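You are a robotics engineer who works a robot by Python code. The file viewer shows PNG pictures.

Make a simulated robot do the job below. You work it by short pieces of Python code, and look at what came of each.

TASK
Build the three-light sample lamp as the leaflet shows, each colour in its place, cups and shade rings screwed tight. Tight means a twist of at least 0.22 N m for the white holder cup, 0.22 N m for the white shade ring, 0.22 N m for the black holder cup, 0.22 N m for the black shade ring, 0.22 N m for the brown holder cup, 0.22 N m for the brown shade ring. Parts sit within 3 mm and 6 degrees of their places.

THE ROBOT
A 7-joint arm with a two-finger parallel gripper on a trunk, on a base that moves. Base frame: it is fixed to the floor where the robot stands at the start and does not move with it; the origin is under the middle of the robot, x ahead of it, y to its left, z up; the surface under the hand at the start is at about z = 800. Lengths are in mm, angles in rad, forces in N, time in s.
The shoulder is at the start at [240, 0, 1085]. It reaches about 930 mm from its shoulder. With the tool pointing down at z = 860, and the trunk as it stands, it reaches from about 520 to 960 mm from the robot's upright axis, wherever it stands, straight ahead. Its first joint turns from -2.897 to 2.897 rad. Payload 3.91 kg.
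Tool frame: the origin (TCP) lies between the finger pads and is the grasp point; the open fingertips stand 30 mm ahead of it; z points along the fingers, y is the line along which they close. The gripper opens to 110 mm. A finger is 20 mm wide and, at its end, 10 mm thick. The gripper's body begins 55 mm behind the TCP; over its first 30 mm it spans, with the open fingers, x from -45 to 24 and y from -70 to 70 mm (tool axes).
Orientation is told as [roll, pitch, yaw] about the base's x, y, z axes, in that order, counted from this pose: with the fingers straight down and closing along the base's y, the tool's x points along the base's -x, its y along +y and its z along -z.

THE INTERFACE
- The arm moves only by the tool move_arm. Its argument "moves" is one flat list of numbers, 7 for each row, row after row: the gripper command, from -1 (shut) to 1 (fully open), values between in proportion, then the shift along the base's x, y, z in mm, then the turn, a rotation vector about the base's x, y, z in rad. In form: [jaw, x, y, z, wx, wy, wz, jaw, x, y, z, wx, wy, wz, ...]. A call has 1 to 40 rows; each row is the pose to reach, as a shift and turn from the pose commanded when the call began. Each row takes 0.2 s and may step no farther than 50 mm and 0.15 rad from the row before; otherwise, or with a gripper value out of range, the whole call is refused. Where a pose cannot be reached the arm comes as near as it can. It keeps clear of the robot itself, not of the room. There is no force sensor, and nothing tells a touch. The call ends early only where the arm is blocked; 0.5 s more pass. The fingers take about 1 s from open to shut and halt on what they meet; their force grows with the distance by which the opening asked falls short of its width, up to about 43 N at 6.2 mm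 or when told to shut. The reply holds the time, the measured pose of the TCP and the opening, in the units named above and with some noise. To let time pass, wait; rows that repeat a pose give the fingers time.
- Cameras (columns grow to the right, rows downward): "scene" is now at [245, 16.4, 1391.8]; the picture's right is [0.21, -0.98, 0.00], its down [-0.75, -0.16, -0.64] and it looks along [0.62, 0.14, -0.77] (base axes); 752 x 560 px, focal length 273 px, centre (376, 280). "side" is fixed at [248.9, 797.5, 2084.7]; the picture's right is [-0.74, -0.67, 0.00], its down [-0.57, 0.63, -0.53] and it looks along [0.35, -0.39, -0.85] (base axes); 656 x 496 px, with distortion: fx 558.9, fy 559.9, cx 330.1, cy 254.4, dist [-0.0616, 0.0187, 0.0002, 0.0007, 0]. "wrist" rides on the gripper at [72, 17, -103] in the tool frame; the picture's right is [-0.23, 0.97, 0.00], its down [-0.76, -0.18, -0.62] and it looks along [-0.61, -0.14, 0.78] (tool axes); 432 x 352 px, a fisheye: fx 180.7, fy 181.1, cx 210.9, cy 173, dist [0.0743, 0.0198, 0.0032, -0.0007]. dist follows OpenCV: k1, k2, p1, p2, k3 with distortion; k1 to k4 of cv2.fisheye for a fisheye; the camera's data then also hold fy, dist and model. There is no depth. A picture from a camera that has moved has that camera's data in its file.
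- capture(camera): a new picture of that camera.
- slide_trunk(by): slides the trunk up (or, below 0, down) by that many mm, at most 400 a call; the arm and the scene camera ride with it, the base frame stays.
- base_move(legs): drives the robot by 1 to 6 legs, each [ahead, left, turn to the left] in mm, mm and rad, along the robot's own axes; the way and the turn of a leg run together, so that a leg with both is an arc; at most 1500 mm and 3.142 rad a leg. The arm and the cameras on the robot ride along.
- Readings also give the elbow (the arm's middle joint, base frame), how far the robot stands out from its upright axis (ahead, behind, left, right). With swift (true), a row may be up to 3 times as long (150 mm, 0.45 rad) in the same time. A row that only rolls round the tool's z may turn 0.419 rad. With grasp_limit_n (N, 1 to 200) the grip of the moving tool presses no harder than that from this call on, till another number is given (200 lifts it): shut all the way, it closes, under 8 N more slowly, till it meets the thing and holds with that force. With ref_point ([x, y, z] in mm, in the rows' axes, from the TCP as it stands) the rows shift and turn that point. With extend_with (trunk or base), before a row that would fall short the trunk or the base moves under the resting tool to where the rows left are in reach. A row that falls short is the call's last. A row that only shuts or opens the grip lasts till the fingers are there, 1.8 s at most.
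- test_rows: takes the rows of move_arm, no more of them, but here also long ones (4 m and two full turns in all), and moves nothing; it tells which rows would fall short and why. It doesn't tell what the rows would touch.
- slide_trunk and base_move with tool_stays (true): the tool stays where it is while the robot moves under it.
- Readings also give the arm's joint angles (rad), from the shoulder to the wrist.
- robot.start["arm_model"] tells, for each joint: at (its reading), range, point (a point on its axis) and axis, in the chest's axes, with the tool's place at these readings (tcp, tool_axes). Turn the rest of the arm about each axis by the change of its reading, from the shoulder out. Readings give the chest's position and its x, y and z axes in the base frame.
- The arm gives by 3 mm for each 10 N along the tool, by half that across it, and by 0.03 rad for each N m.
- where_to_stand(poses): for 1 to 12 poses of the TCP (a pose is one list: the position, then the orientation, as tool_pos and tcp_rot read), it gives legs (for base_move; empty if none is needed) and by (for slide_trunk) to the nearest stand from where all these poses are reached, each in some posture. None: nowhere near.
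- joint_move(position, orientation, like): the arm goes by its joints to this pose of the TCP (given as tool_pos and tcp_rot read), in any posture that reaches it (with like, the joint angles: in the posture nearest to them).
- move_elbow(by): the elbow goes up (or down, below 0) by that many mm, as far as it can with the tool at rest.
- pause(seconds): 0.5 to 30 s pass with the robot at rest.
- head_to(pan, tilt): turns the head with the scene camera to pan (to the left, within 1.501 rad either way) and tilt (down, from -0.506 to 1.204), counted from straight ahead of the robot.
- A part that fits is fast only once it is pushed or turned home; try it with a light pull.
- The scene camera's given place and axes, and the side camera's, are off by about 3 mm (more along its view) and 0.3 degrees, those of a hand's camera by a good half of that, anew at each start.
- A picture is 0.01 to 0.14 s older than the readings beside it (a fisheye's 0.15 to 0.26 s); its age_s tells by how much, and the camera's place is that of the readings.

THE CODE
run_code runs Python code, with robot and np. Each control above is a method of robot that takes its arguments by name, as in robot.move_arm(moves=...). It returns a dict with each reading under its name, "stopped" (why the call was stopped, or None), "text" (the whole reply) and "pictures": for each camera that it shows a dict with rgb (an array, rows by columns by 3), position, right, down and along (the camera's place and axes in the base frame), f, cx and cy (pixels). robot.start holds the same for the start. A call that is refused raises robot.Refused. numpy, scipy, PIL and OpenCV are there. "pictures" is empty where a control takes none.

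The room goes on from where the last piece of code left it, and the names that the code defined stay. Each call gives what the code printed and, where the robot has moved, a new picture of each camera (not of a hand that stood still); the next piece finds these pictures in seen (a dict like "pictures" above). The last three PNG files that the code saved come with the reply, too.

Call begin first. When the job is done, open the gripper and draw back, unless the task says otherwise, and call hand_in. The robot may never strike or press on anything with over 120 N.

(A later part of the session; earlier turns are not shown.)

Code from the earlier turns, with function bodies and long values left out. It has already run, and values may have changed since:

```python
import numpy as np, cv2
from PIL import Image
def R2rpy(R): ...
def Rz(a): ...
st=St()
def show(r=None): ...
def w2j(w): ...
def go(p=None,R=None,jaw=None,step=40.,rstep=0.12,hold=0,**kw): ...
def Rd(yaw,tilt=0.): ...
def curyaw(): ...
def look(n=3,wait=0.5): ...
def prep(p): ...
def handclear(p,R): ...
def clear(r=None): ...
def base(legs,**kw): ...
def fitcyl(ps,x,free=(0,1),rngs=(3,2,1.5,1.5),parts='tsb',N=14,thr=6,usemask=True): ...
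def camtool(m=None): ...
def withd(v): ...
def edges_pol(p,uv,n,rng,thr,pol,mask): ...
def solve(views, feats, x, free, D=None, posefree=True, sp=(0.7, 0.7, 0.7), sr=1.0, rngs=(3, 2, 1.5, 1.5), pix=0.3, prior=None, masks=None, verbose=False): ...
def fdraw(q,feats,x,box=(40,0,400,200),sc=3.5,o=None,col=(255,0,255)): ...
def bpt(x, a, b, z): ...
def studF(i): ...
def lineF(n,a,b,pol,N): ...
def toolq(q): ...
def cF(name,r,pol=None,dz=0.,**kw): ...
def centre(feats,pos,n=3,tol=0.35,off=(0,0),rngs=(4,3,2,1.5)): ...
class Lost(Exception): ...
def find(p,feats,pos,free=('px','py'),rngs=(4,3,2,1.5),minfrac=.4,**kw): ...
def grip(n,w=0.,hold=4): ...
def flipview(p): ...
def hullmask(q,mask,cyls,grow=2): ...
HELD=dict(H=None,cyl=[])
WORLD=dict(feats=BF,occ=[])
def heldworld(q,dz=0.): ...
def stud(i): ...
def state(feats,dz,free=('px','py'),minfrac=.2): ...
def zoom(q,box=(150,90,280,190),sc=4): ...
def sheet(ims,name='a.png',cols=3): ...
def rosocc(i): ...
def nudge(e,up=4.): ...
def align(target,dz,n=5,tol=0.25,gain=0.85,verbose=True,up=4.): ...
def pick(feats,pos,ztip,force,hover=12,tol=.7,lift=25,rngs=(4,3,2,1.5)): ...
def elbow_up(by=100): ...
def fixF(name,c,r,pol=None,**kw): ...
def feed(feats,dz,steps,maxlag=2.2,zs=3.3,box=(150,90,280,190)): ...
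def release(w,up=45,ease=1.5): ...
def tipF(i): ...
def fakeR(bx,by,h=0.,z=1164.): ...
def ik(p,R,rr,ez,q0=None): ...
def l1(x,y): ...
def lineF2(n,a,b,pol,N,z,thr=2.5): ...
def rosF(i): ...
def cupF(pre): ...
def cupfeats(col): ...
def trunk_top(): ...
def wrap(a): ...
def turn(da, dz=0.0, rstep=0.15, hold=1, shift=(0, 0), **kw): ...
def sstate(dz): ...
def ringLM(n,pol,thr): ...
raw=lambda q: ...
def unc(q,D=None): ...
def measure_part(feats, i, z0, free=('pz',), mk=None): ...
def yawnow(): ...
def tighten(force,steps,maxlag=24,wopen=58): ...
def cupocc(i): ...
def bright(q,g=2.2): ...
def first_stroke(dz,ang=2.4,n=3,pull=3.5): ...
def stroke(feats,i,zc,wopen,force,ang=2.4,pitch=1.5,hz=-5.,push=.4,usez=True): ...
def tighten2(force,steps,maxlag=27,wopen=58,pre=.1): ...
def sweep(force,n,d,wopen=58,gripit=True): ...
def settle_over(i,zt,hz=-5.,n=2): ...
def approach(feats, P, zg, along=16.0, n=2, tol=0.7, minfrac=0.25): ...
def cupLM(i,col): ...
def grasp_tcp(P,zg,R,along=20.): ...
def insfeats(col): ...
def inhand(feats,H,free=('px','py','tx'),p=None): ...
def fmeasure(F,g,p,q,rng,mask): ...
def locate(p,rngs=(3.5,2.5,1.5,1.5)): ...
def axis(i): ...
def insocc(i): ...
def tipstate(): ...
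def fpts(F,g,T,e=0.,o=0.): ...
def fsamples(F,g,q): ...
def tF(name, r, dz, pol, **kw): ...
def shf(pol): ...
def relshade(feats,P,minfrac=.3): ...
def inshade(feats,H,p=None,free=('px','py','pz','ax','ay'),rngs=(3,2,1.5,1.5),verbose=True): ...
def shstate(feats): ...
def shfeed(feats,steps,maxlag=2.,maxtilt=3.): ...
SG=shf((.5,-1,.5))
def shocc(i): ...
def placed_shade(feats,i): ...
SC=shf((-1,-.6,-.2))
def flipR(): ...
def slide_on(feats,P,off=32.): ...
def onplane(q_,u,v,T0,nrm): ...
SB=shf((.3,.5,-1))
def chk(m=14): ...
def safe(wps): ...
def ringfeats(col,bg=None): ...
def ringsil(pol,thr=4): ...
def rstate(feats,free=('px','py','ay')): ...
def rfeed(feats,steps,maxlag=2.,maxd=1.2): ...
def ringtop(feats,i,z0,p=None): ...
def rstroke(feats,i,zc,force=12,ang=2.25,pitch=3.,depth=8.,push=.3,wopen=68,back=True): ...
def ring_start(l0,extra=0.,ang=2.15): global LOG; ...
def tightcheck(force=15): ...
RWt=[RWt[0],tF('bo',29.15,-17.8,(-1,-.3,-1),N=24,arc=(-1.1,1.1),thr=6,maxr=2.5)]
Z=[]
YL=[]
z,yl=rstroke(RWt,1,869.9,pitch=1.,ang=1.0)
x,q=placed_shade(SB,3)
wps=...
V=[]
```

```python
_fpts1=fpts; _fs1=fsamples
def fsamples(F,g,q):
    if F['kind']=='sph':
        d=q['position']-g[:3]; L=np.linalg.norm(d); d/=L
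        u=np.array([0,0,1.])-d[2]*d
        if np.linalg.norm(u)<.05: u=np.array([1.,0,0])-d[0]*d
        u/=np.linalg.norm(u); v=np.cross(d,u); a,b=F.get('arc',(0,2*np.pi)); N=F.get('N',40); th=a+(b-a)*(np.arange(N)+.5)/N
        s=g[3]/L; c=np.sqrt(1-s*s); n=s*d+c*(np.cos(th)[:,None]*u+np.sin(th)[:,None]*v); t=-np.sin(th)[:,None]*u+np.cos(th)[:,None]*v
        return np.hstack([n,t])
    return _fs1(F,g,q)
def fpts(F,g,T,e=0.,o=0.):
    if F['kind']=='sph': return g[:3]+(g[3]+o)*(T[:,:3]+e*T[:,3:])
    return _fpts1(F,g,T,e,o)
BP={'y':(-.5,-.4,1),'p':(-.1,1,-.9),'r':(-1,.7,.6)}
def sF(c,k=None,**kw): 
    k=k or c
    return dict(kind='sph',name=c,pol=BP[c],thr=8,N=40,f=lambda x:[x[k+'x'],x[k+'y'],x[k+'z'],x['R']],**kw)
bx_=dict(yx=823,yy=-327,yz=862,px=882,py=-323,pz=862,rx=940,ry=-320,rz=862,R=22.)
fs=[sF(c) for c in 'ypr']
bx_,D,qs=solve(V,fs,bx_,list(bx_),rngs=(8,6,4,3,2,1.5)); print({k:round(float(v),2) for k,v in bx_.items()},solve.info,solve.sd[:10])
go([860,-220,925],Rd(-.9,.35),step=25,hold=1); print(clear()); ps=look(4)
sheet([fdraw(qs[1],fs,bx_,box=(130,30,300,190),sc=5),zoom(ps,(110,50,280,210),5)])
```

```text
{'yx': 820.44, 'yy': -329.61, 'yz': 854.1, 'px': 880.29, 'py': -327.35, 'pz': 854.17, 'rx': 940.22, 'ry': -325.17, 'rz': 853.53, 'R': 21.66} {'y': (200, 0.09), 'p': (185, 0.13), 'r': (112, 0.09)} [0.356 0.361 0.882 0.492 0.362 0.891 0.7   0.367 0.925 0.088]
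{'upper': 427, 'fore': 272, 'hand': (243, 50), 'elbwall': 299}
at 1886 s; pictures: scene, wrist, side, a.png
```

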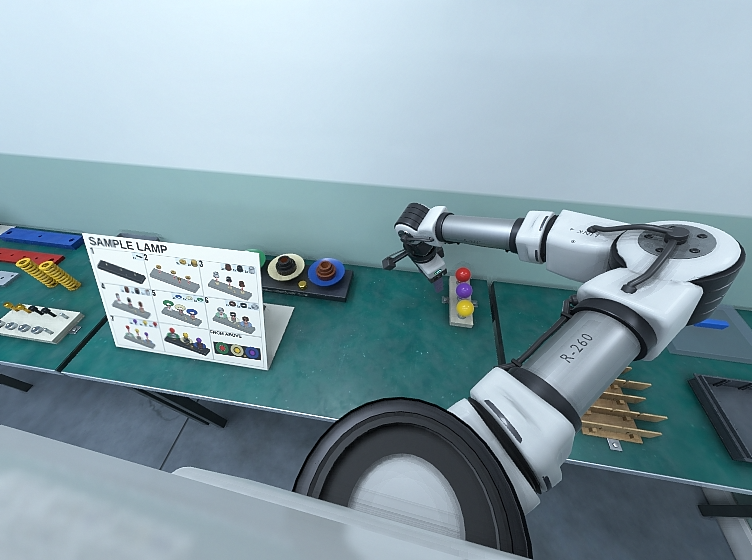

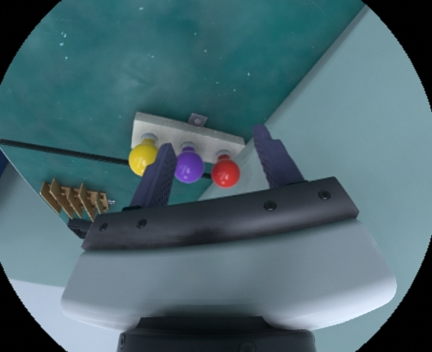

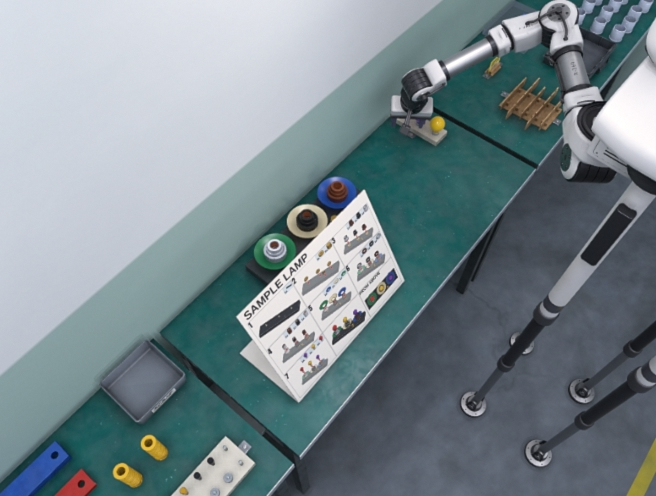

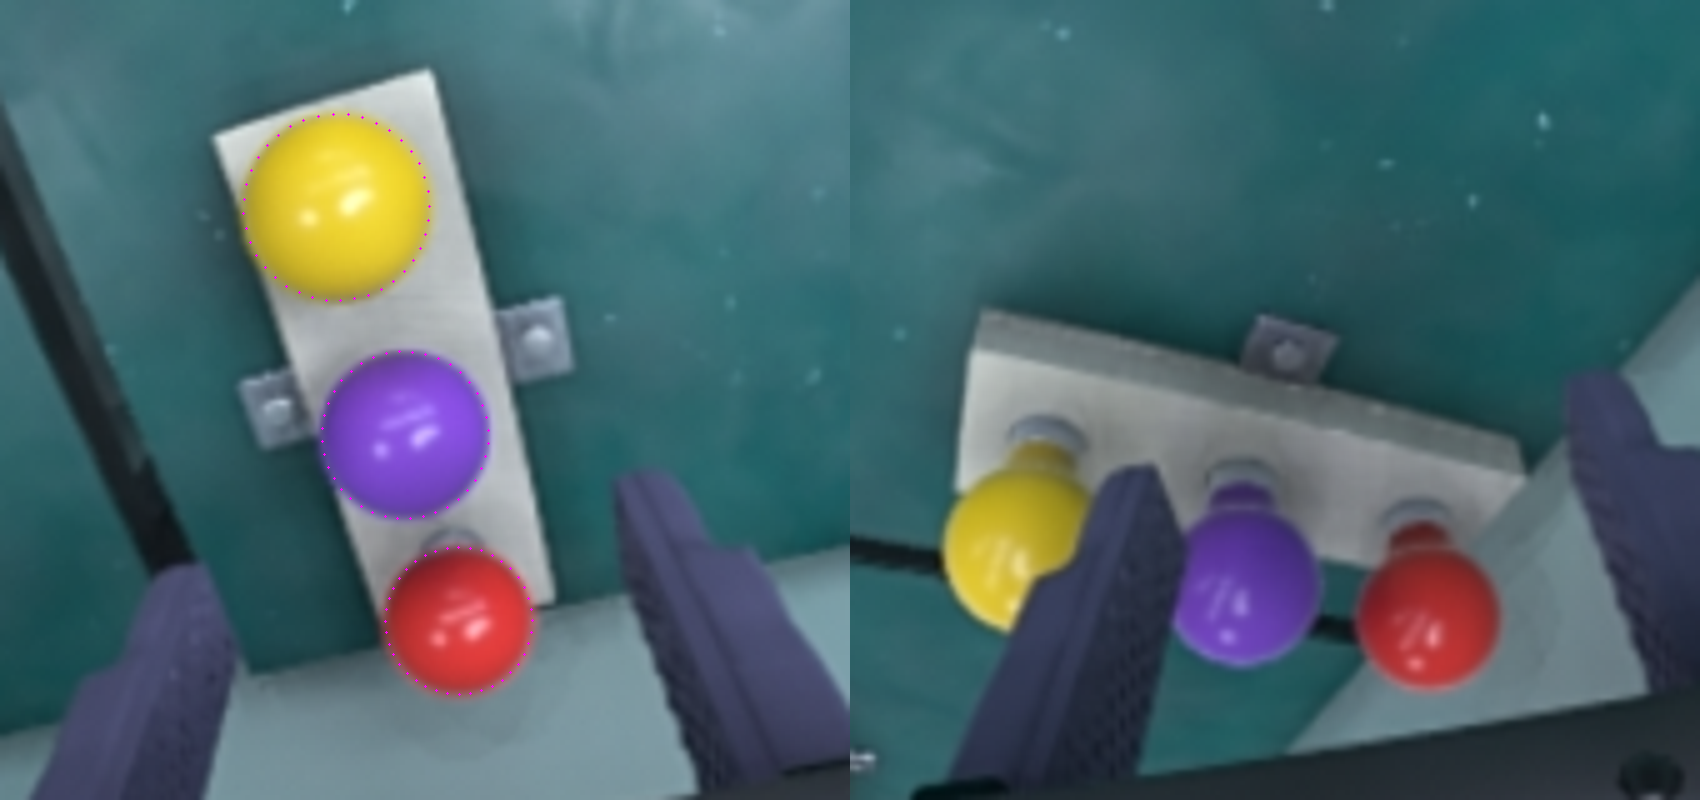

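```python
def bF(c,**kw): return [dict(kind='sph',name=c,pol=BP[c],thr=8,N=48,f=lambda x:[x['px'],x['py'],x['pz'],x.get('R',21.7)],**kw)]
PY=np.array([820.4,-329.6,854.]); PP=np.array([880.3,-327.35,854.]); PR=np.array([940.2,-325.2,854.])
go([840,-260,950],Rd(0),step=25); go([PY[0],PY[1],935],Rd(0),jaw=w2j(64),step=25,hold=1)
BY=bF('y')
P,x,q=approach(BY,PY,854+50,along=15,n=0)
go([st.p[0],st.p[1],900],step=12,hold=1)
P,x,q=centre(BY,P,n=2,tol=.5,off=(0,.25))
go([st.p[0],st.p[1],869.5],step=10,hold=1)
P,x,q=approach(BY,P,854,along=15,n=1,tol=.8)
Image.fromarray(fdraw(q,BY,x,box=(130,70,300,200),sc=6)).save('a.png')
```

```text
part [ 819.257 -329.384  854.   ] e [  0.788  -1.054 -16.561] {'y': (48, 0.08)}
part [ 820.076 -330.25   854.   ] tip [ 819.042 -329.63   870.585] err [  1.034  -0.619 -16.585] {'y': (48, 0.1)}
part [ 821.072 -330.229  854.   ] tip [ 821.156 -330.322  870.758] err [ -0.084   0.093 -16.758] {'y': (48, 0.12)}
part [ 819.69  -329.999  854.   ] e [-0.696  0.873 -0.15 ] {'y': (48, 0.12)}
part [ 820.659 -329.815  854.   ] e [ 0.38  -0.612 -1.315] {'y': (48, 0.28)}
at 1896 s; pictures: scene, wrist, side, a.png
```

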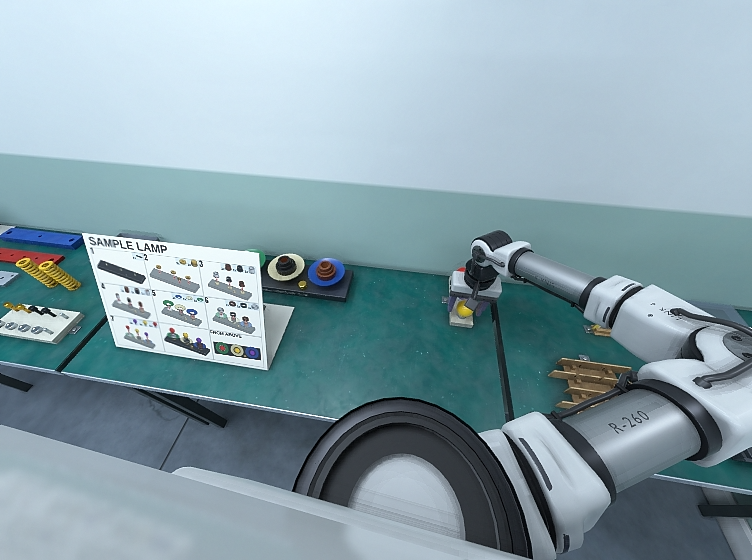

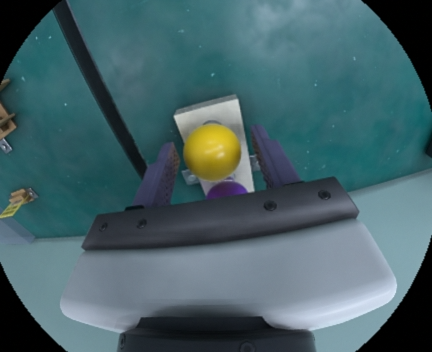

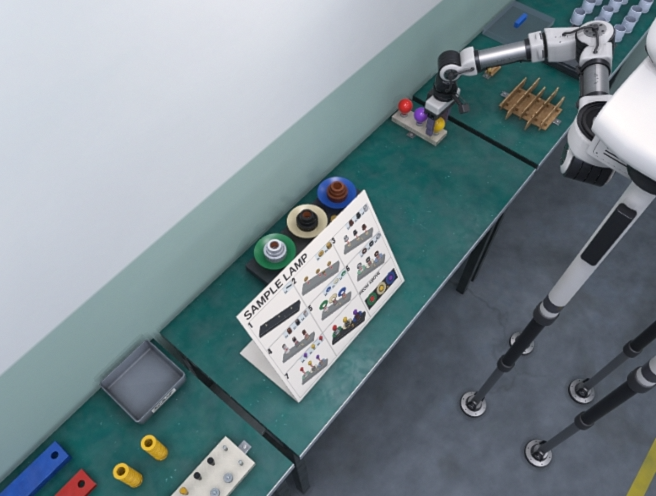

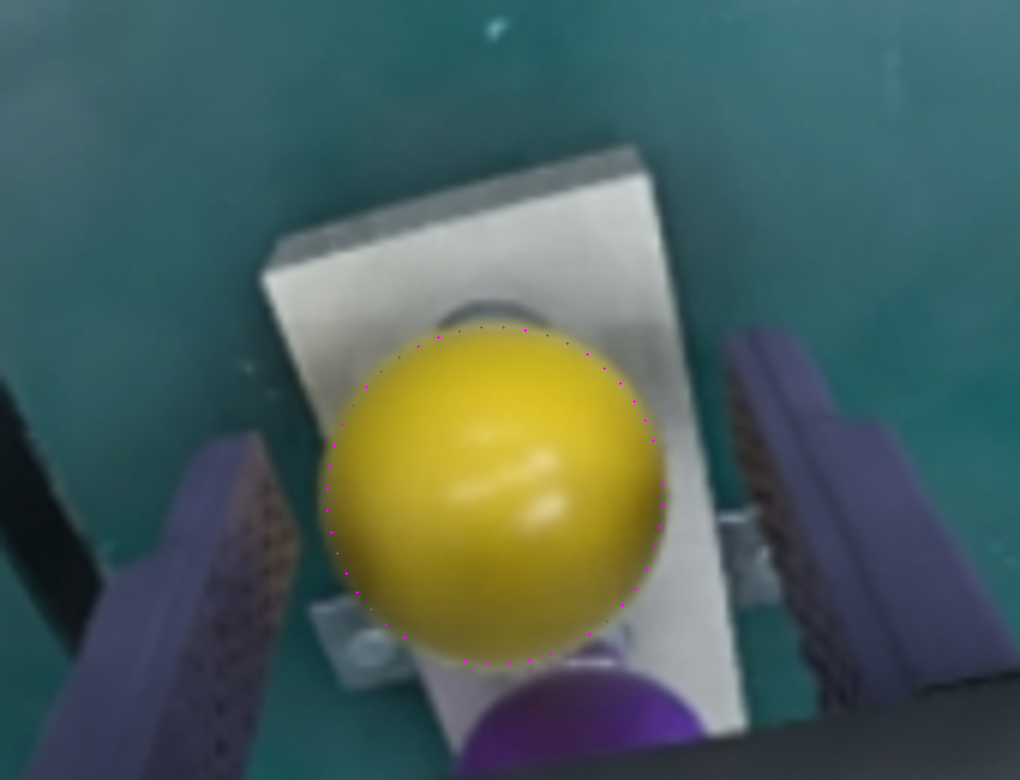

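```python
grip(8,hold=4); show(); zg=st.p[2]
ims=[]
for d in(0,3,5,10,15,15):
    if d: go(st.p+[0,0,d],step=4,hold=1)
    p=look(); qq=flipview(p)
    x,_,_=solve([qq],BY,dict(px=0.,py=.2,pz=-15.5),['px','py','pz'],posefree=False,rngs=(3,2,1.5,1.5))
    print(d,{k:round(float(v),2) for k,v in x.items()},solve.info,'lag',np.round(p['tp']-st.p,1),'w',p['w']); ims.append(zoom(p,(150,80,280,200),4))
    if p['tp'][2]-st.p[2]<-3.5 or x['pz']<-19: print('held back'); break
sheet(ims)
```

```text
t 1899.5 pos [821.1, -329.1, 869.7] rot [0.003, -0.001, 0.001] w 42.9 q [1.166, 1.691, -1.902, 1.868, -1.55, 1.218, -2.484] elb [529.9, -508.3, 1198.9] stop None
0 {'px': -0.19, 'py': 0.22, 'pz': -15.24} {'y': (27, 0.13)} lag [0.4 0.5 0.4] w 42.9
3 {'px': -0.19, 'py': 0.2, 'pz': -15.28} {'y': (27, 0.13)} lag [-0.8  0.6 -0.4] w 42.9
5 {'px': -0.33, 'py': 0.24, 'pz': -15.06} {'y': (27, 0.1)} lag [0.1 0.3 0.8] w 42.9
10 {'px': -0.59, 'py': 0.36, 'pz': -14.47} {'y': (27, 0.1)} lag [-0.3 -0.3  0.3] w 42.9
15 {'px': -0.73, 'py': 0.33, 'pz': -14.23} {'y': (27, 0.08)} lag [-1.1 -0.9  0.3] w 42.9
15 {'px': -0.73, 'py': 0.36, 'pz': -14.24} {'y': (27, 0.07)} lag [ 0.2 -0.8 -0.4] w 42.9
at 1907 s; pictures: scene, wrist, side, a.png
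```

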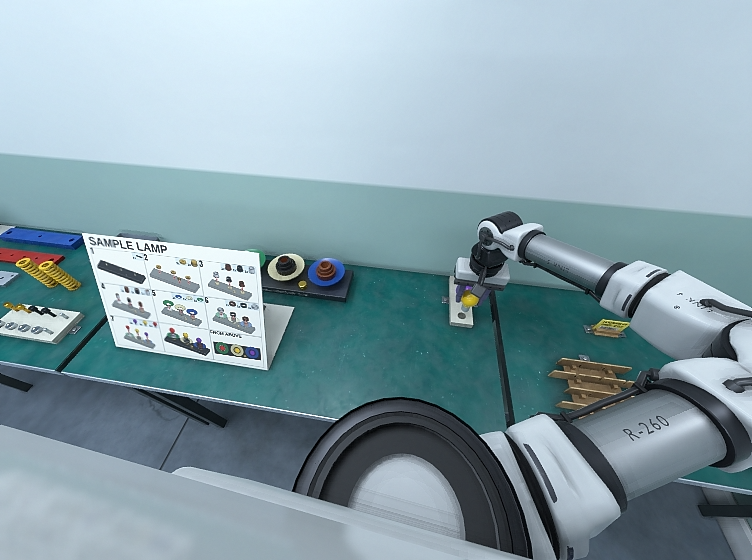

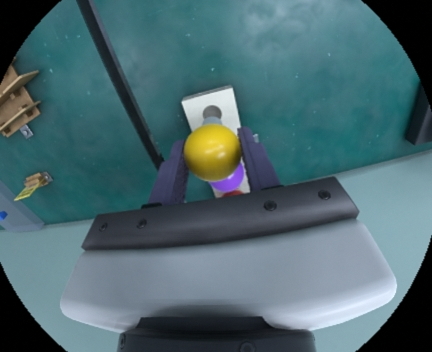

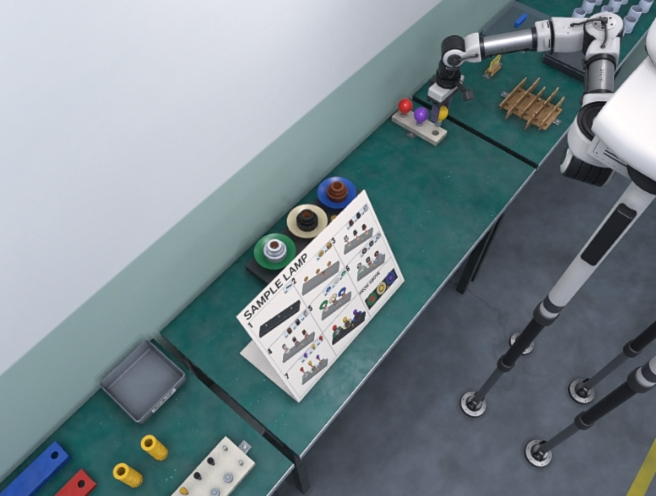

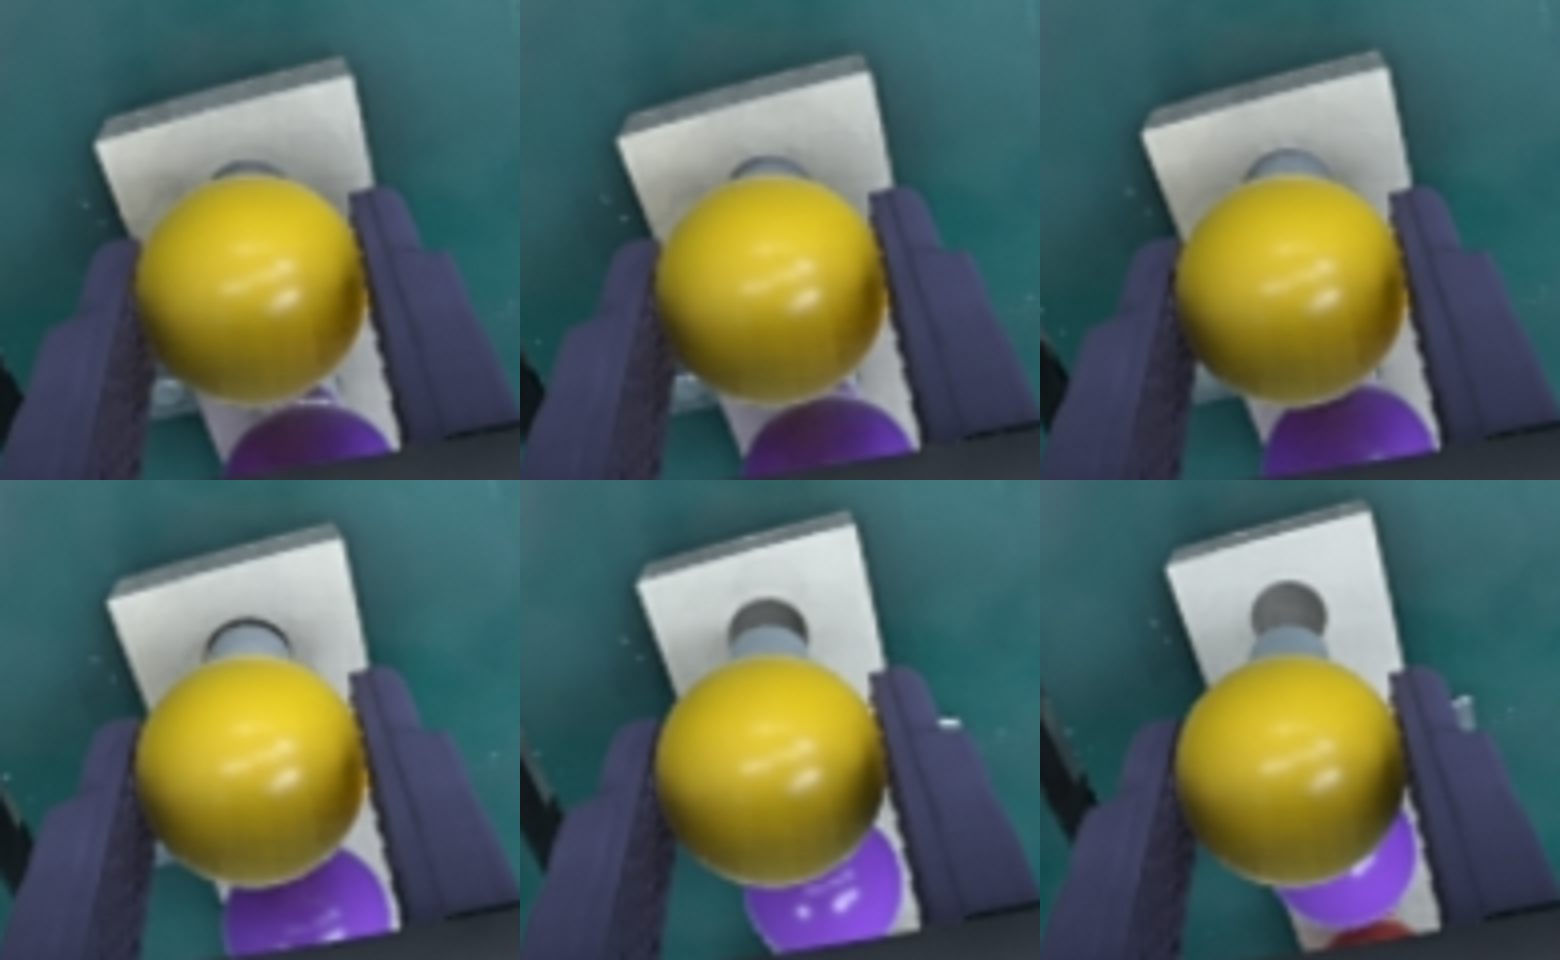

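```python
VH=[look(3)]
for p_ in([820,-329,950],[860,-290,950],[860,-370,950]):
    go(p_,step=15,hold=1); VH.append(look(3))
hf=[dict(kind='circle',name='hole',N=40,pol=(1,1,1),thr=10,f=lambda x:[x['px'],x['py'],x['pz'],x['r']])]
HELD.update(H=np.array([.25,.15,-15.8]),cyl=[(-8,8,24,24),(0,-56,22,12),(8,22,22,10)])
mk=[hullmask(flipview(v),prep(v)['mask'],[(.2,.15,-15.8+a,-15.8+b,r0,r1) for a,b,r0,r1 in HELD['cyl']]) for v in VH]
xh,D,qs=solve(VH,hf,dict(px=820.4,py=-329.6,pz=817,r=11.8),['px','py','pz','r'],rngs=(4,3,2,1.5),masks=mk); print(xh,solve.info,solve.sd[:4])
go([800,-200,965],step=25,hold=1); p=look(6); qq=flipview(p)
sheet([fdraw(qs[2],hf,xh,box=(110,30,280,190),sc=5),zoom(p,(170,100,255,180),10)])
```

```text
{'px': np.float64(820.4498153345139), 'py': np.float64(-329.6450392917637), 'pz': np.float64(813.931391851812), 'r': np.float64(11.280070307409163)} {'hole': (126, 0.07)} [0.689 0.41  2.486 0.123]
at 1916 s; pictures: scene, wrist, side, a.png
```

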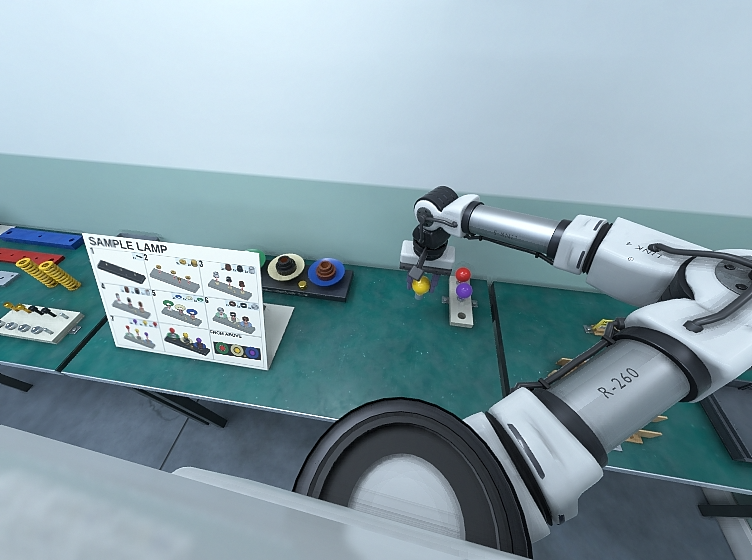

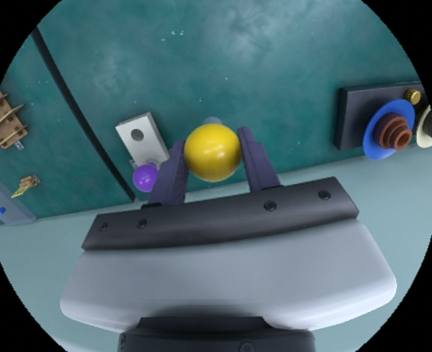

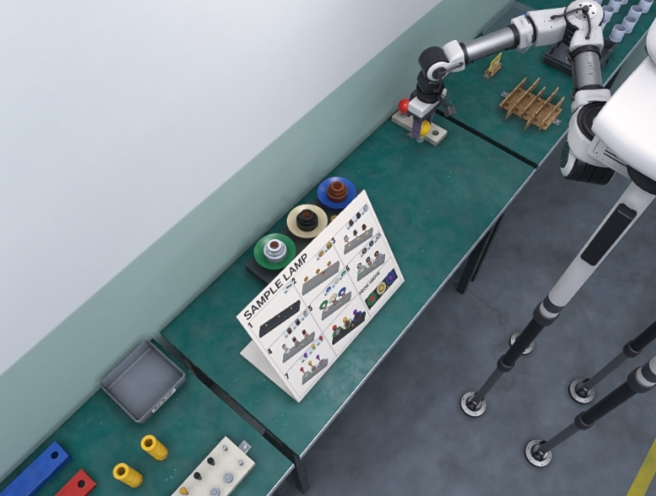

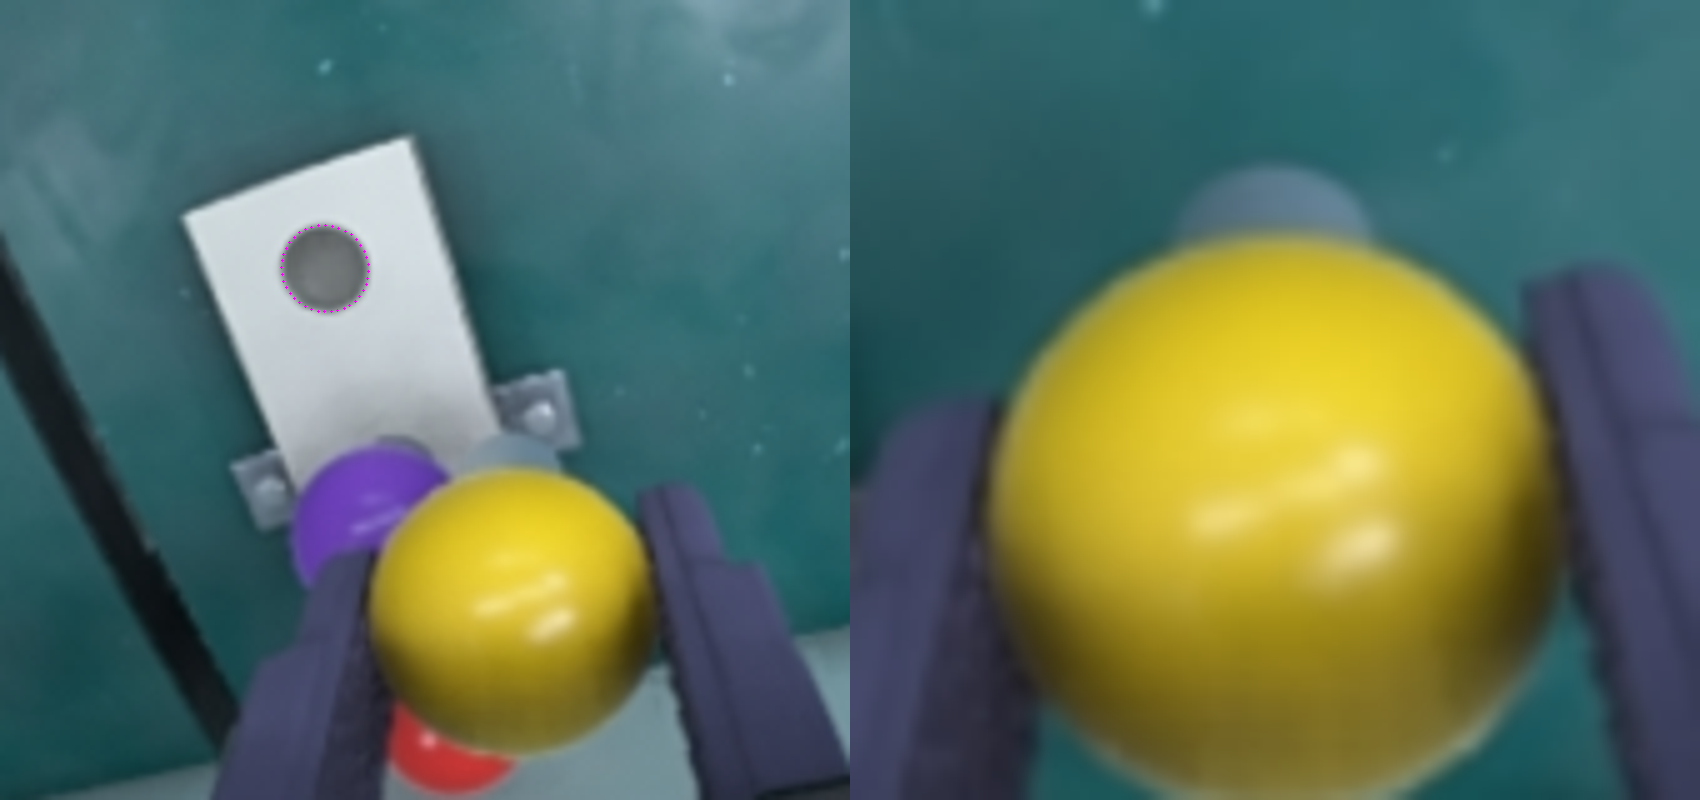

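```python
HOLE=np.array([820.45,-329.65,815.])
x,_,_=solve([qq],BY,dict(px=0.,py=.2,pz=-15.5,R=22.),['px','py','pz'],posefree=False,rngs=(3,2,1.5,1.5)); print(x,solve.info)
x,_,_=solve([qq],BY,dict(px=0.,py=.2,pz=-15.7,R=22.),['px','py','R'],posefree=False,rngs=(3,2,1.5,1.5)); print(x,solve.info)
Hb=np.array([x['px'],x['py'],-15.7])
def capF(pol=(-1,-.2,-.6),thr=4): return [dict(kind='circle',name='cap',N=20,arc=(-1.0,1.0),pol=pol,thr=thr,f=lambda x:[x['cx'],x['cy'],x['cz'],x['cr']])]
for fr in(['cy','cz','cr'],['cy','cz']):
    xc,_,_=solve([qq],capF(),dict(cx=Hb[0],cy=Hb[1],cz=-68.,cr=10.7),fr,posefree=False,rngs=(3,2,1.5,1.5)); print(xc,solve.info,solve.sd)
Image.fromarray(fdraw(qq,capF(),xc,box=(170,100,255,180),sc=10)).save('a.png')
go([850,-100,1015],step=25,hold=1)
bx,by,bh=st.last['robot x, y, heading']; d=Rz(-bh)@np.array([126-bx,71-by,0])
base([[d[0],d[1],0]],tool_stays=True); trunk_top(); show()
```

```text
{'px': np.float64(0.04700039752524502), 'py': np.float64(0.10634167805666132), 'pz': np.float64(-15.788441714202166), 'R': 22.0} {'y': (27, 0.06)}
{'px': np.float64(-0.007281029411905638), 'py': np.float64(0.11797158613651239), 'pz': -15.7, 'R': np.float64(21.983672098767535)} {'y': (27, 0.06)}
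{'cx': np.float64(-0.007281029411905638), 'cy': np.float64(-0.04906139461516386), 'cz': np.float64(-64.36476678868189), 'cr': np.float64(10.863681792351969)} {'cap': (20, 0.08)} [0.144 1.244 0.387]
{'cx': np.float64(-0.007281029411905638), 'cy': np.float64(-0.059982954577313716), 'cz': np.float64(-64.8991607879664), 'cr': 10.7} {'cap': (20, 0.08)} [0.141 0.251]
base [127.1, 72.7, -0.026] None
t 1922.8 pos [851.8, -102.1, 1015.6] rot [-0.001, -0.002, 0.0] w 42.9 q [1.19, 1.82, -1.642, 1.744, -1.335, 1.457, -2.63] elb [522.0, -246.5, 1251.8] stop None
at 1923 s; pictures: scene, wrist, side, a.png
```

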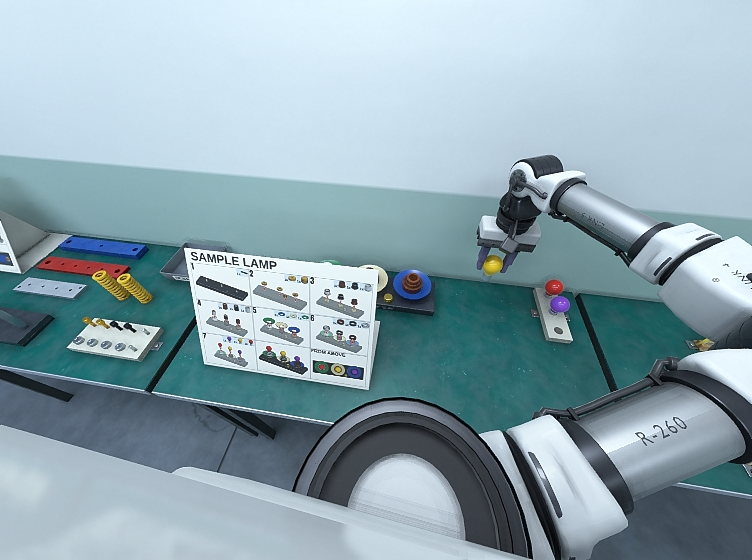

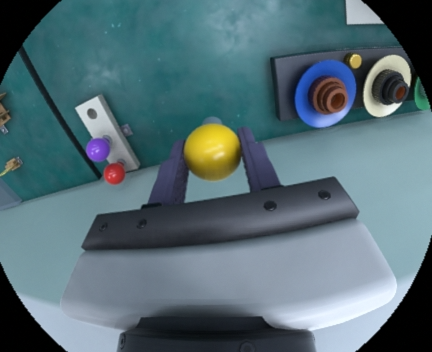

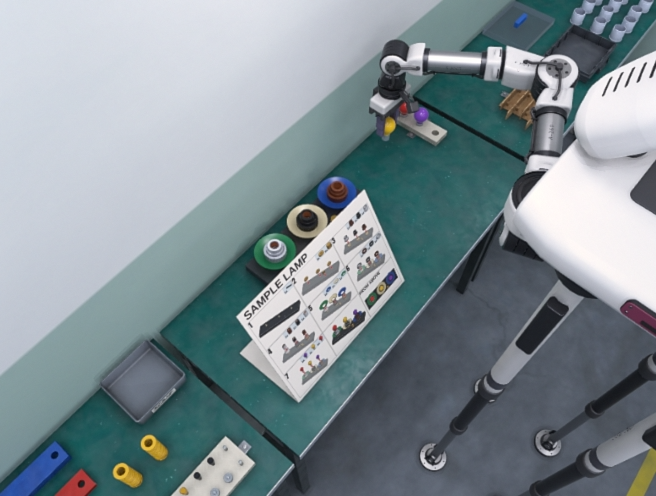

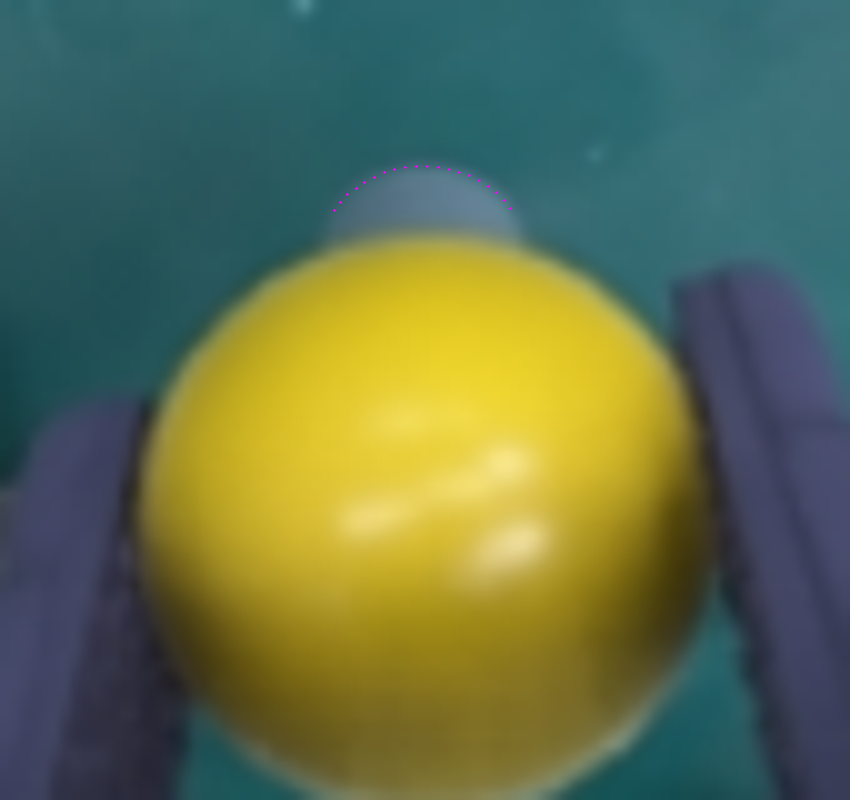

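```python
HELD.update(H=np.array([0.,0.,-15.7]))
WORLD['occ']=[insocc(3),insocc(2),insocc(1),shocc(1),shocc(2),shocc(3)]
go([865,40,1015],step=30); elbow_up(80); a=axis(2); go([a[0],a[1],1012],step=25,hold=1); chk()
def bore(feats,i,p=None):
    p=p or look(3); q=locate(p); a=axis(i); H=HELD['H']; m=p['mask']
    if H is not None: m=hullmask(flipview(p),m,[(H[0],H[1],H[2]+a_,H[2]+b,r0,r1) for a_,b,r0,r1 in [(-8,8,23,23),(0,-50,20,11.5),(8,22,22,10)]],1)
    x,_,_=solve([q],feats,dict(px=a[0],py=a[1],pz=890.5,dr=0.),['px','py','dr'],posefree=False,masks=[m],rngs=(2.5,2,1.5,1.5))
    print({k:round(float(v),2) for k,v in x.items()},solve.info,solve.sd,'axis',a[:2]); return x,q
BK=[cF('ii',11.3,(-1,0,.6),N=36,maxr=2.5,thr=4)]
x,q=bore(BK,2); o1=fdraw(q,BK,x,box=(160,70,265,170),sc=7)
go([a[0],a[1],990],step=15,hold=1)
x,q=bore(BK,2); o2=fdraw(q,BK,x,box=(160,70,265,170),sc=7)
sheet([o1,o2])
```

```text
elbow [586.4, -161.1, 1344.2] None
{'upper': 239, 'fore': 128, 'hand': (47, 31), 'elbwall': 237}
{'px': 865.88, 'py': 199.77, 'pz': 890.5, 'dr': 0.38} {'ii': (27, 0.1)} [0.155 0.119 0.096] axis [866.483 199.68 ]
{'px': 865.85, 'py': 200.04, 'pz': 890.5, 'dr': 0.44} {'ii': (21, 0.11)} [0.209 0.133 0.136] axis [866.483 199.68 ]
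at 1929 s; pictures: scene, wrist, side, a.png
```

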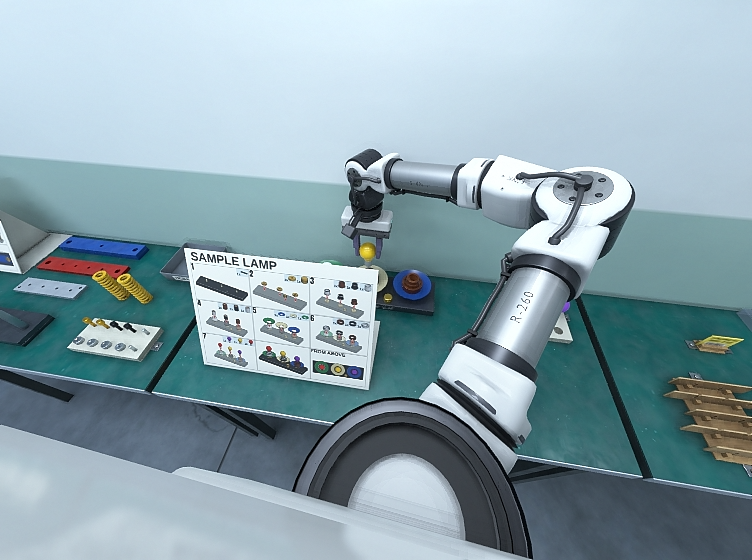

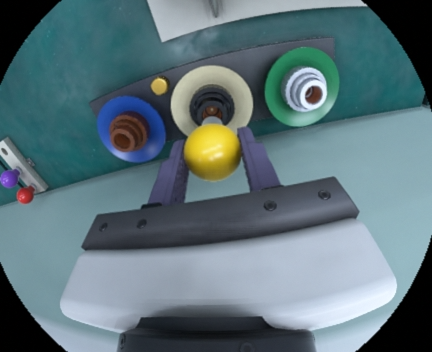

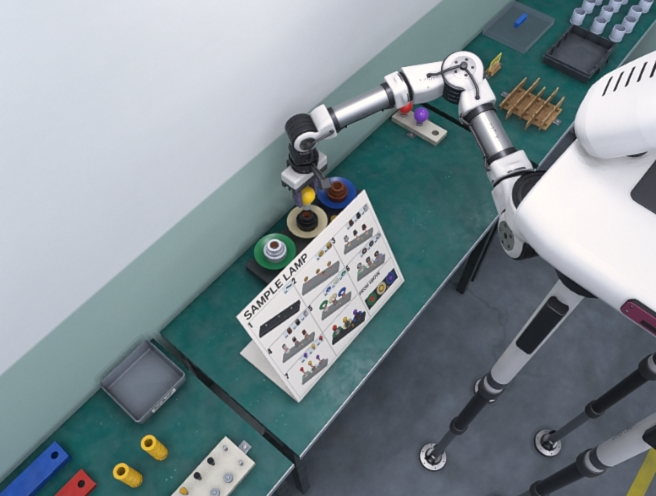

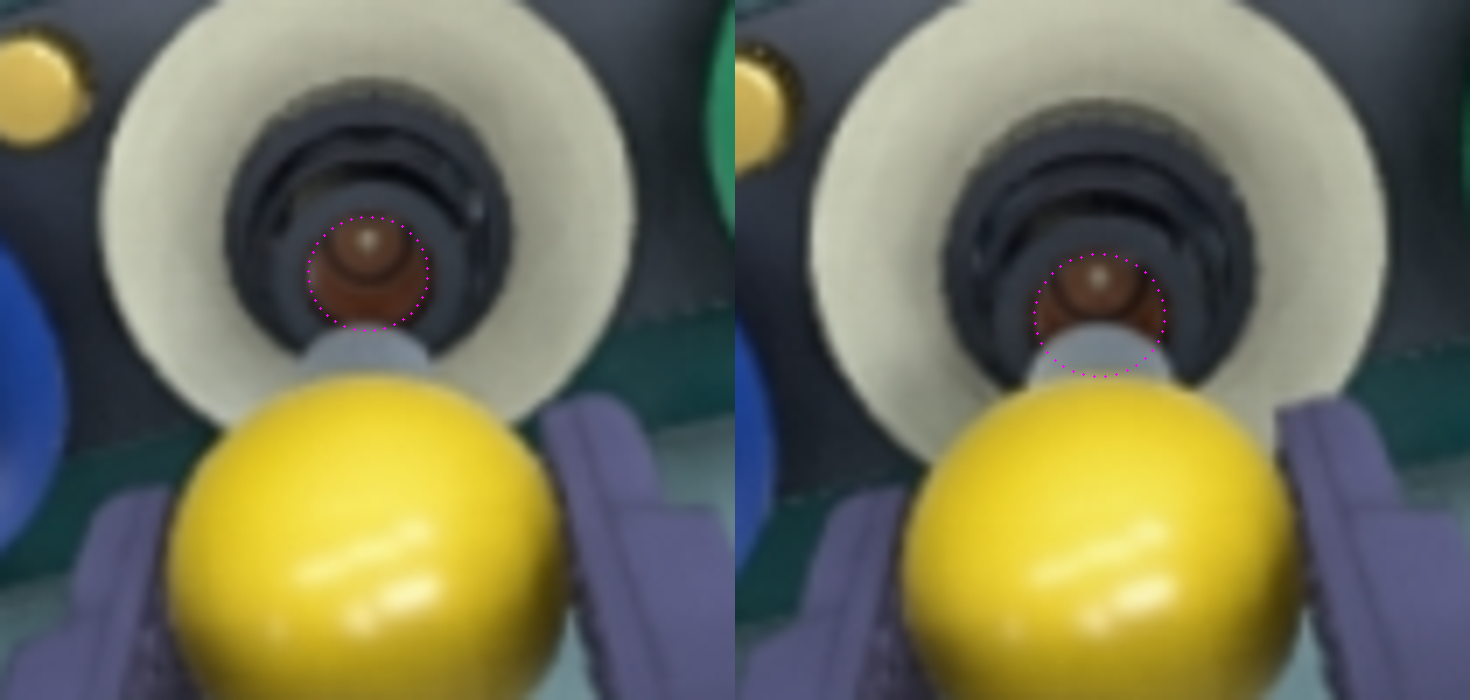

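```python
def bstate(feats,pol=None):
    p=look(); q=locate(p); tp,tR=toolq(q); W=heldworld(q,0); H=HELD['H']
    x,_,_=solve([flipview(p)],feats,dict(px=H[0],py=H[1],pz=H[2],R=22.),['py','pz'],posefree=False,rngs=(2.5,1.5,1.5))
    print('globe',np.round(W,2),'lag',np.round(tp-st.p,1),'slip z %.1f'%(x['pz']-H[2]),'w',p['w'],'yaw %.2f lag %.0f'%(curyaw(),wrap(R2rpy(tR)[2]-curyaw())*1e3),solve.info)
    return q,W,tp-st.p,x['pz']-H[2]
def bfeed(feats,steps,maxlag=1.5):
    q,W,l0,s0=bstate(feats); ims=[zoom(q,(160,80,265,190),4.5)]
    for d in steps:
        go(st.p+[0,0,-d],step=3,hold=1); q,W,l,s=bstate(feats); ims.append(zoom(q,(160,80,265,190),4.5))
        if l[2]-l0[2]>maxlag or s-s0>1.2: print('  resistance'); break
    sheet(ims[-6:]); return q,W,l,l0
T2=np.array([866.2,199.8])
go([st.p[0],st.p[1],890.5+68+4],step=10,hold=1)
q,W,e=align(T2,-50,n=4,tol=.3,up=3)
q,W,l,l0=bfeed(BY,[3,2,2,2,3,3,3,3,2,2,2,2,2,2,2])
```

```text
held [865.047 200.596 897.187] err [ 1.153 -0.796] rpy [ 0.5 -0.1 -0.3] sd [0.199 0.214 0.155] {'foot': (31, 0.07), 'footR': (10, 0.1), 'knob': (24, 0.17), 'front': (59, 0.1), 'sgreen': (29, 0.36), 'scream': (25, 0.23), 'sblue': (36, 0.29)}
 held [865.997 199.227 897.448] err [0.203 0.573] rpy [ 1.6 -1.1 -0.3] sd [0.197 0.209 0.156] 
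 held [866.093 199.312 897.673] err [0.107 0.488] rpy [ 1.7 -1.  -0.3] sd [0.198 0.207 0.154] 
 held [866.028 200.265 896.669] err [ 0.172 -0.465] rpy [ 2.2 -0.4 -0.2] sd [0.198 0.212 0.155] 
 held [866.156 200.2   897.516] err [ 0.044 -0.4  ] rpy [ 1.6 -0.9 -0.5] sd [0.197 0.213 0.151] 
globe [866.15 200.13 947.52] lag [-1.7  0.6  0.7] slip z -0.2 w 42.9 yaw -0.00 lag -1 {'y': (27, 0.12)}
globe [866.06 200.29 944.39] lag [-1.8  0.8  0.6] slip z -0.2 w 42.9 yaw -0.00 lag -0 {'y': (27, 0.1)}
globe [866.15 200.12 942.36] lag [-1.7  0.6  0.6] slip z -0.3 w 42.9 yaw -0.00 lag 0 {'y': (27, 0.13)}
globe [865.91 201.16 940.7 ] lag [-2.   1.6  0.9] slip z -0.2 w 42.9 yaw -0.00 lag -0 {'y': (27, 0.14)}
globe [866.05 201.   939.23] lag [-1.8  1.5  1.4] slip z -0.2 w 42.9 yaw -0.00 lag -0 {'y': (27, 0.11)}
globe [866.51 199.68 935.06] lag [-1.4  0.1  0.3] slip z -0.3 w 42.9 yaw -0.00 lag -0 {'y': (27, 0.11)}
globe [866.48 199.45 932.43] lag [-1.4 -0.1  0.6] slip z -0.3 w 42.9 yaw -0.00 lag -0 {'y': (27, 0.11)}
globe [866.56 199.63 929.45] lag [-1.3  0.1  0.6] slip z -0.2 w 42.9 yaw -0.00 lag -0 {'y': (27, 0.13)}
globe [866.22 200.73 926.39] lag [-1.7  1.2  0.6] slip z -0.2 w 42.9 yaw -0.00 lag -0 {'y': (27, 0.11)}
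globe [866.16 200.66 924.31] lag [-1.7  1.1  0.5] slip z -0.3 w 42.9 yaw -0.00 lag -0 {'y': (27, 0.1)}
globe [866.27 200.66 922.14] lag [-1.6  1.1  0.3] slip z -0.3 w 42.9 yaw -0.00 lag -0 {'y': (27, 0.11)}
globe [866.46 199.33 920.67] lag [-1.4 -0.2  0.9] slip z -0.3 w 42.9 yaw -0.00 lag -0 {'y': (27, 0.11)}
globe [866.67 199.9  921.06] lag [-1.2  0.3  3.3] slip z -0.2 w 42.9 yaw -0.00 lag -0 {'y': (27, 0.1)}
  resistance
at 1949 s; pictures: scene, wrist, side, a.png
```

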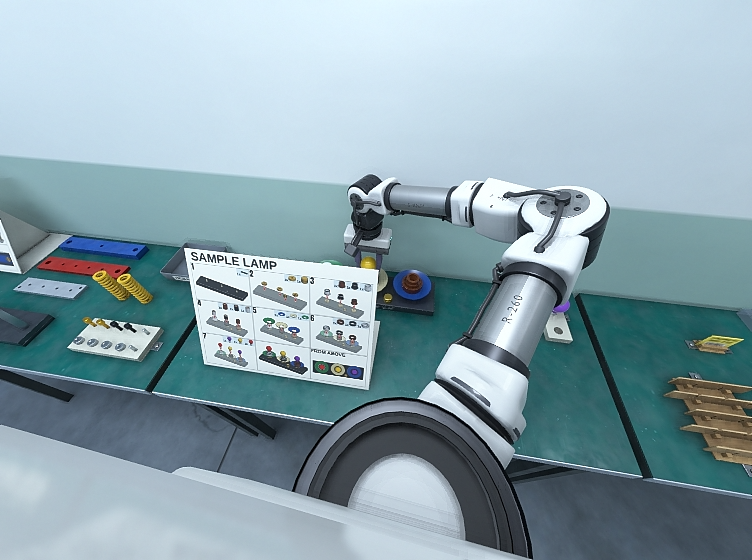

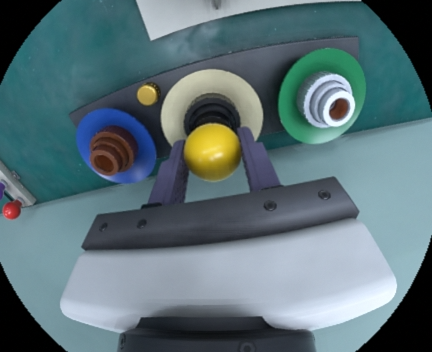

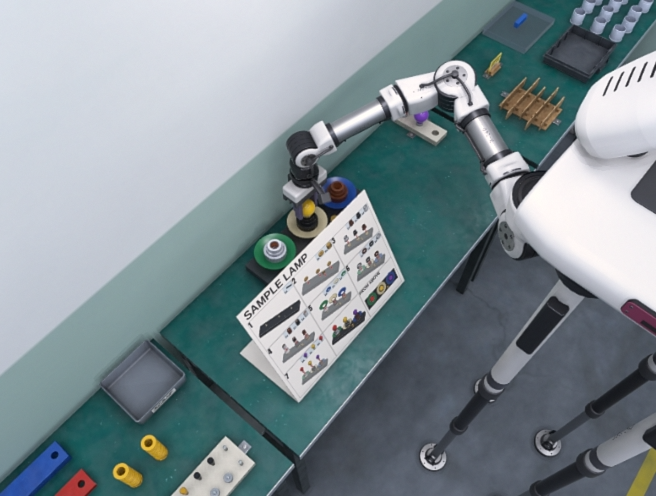

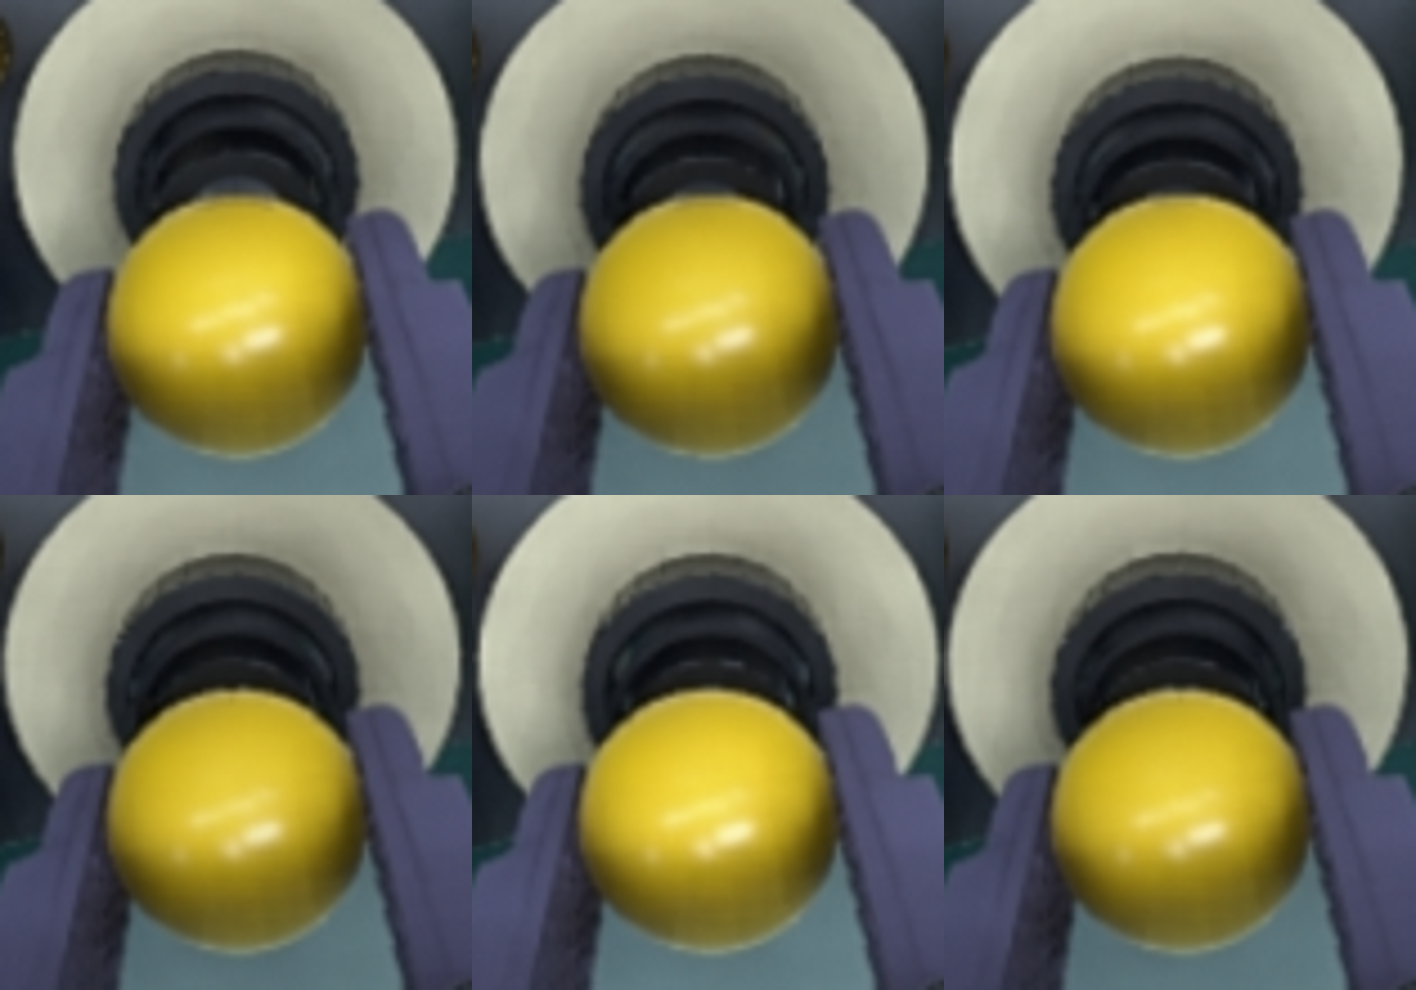

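```python
q,W,l,s=bstate(BY); z1=W[2]
go(st.p+[0,0,2.6+2.5],step=2,hold=1); q,W,l,s=bstate(BY); print('rose',W[2]-z1); o1=zoom(q,(160,80,265,190),6)
go(st.p+[0,0,3],step=2,hold=1); q,W,l,s=bstate(BY); print('rose',W[2]-z1); o2=zoom(q,(160,80,265,190),6)
sheet([np.clip(o.astype(float)**.6*11,0,255).astype(np.uint8) for o in(o1,o2)])
```

```text
globe [866.68 199.88 921.  ] lag [-1.2  0.3  3.2] slip z -0.3 w 42.9 yaw -0.00 lag -0 {'y': (27, 0.14)}
globe [866.7  200.02 924.11] lag [-1.2  0.5  1.2] slip z -0.3 w 42.9 yaw -0.00 lag 0 {'y': (27, 0.11)}
rose 3.1100602973505147
globe [866.78 200.14 925.88] lag [-1.1  0.6 -0. ] slip z -0.3 w 42.9 yaw -0.00 lag -0 {'y': (27, 0.13)}
rose 4.882858524772814
at 1953 s; pictures: scene, wrist, side, a.png
```

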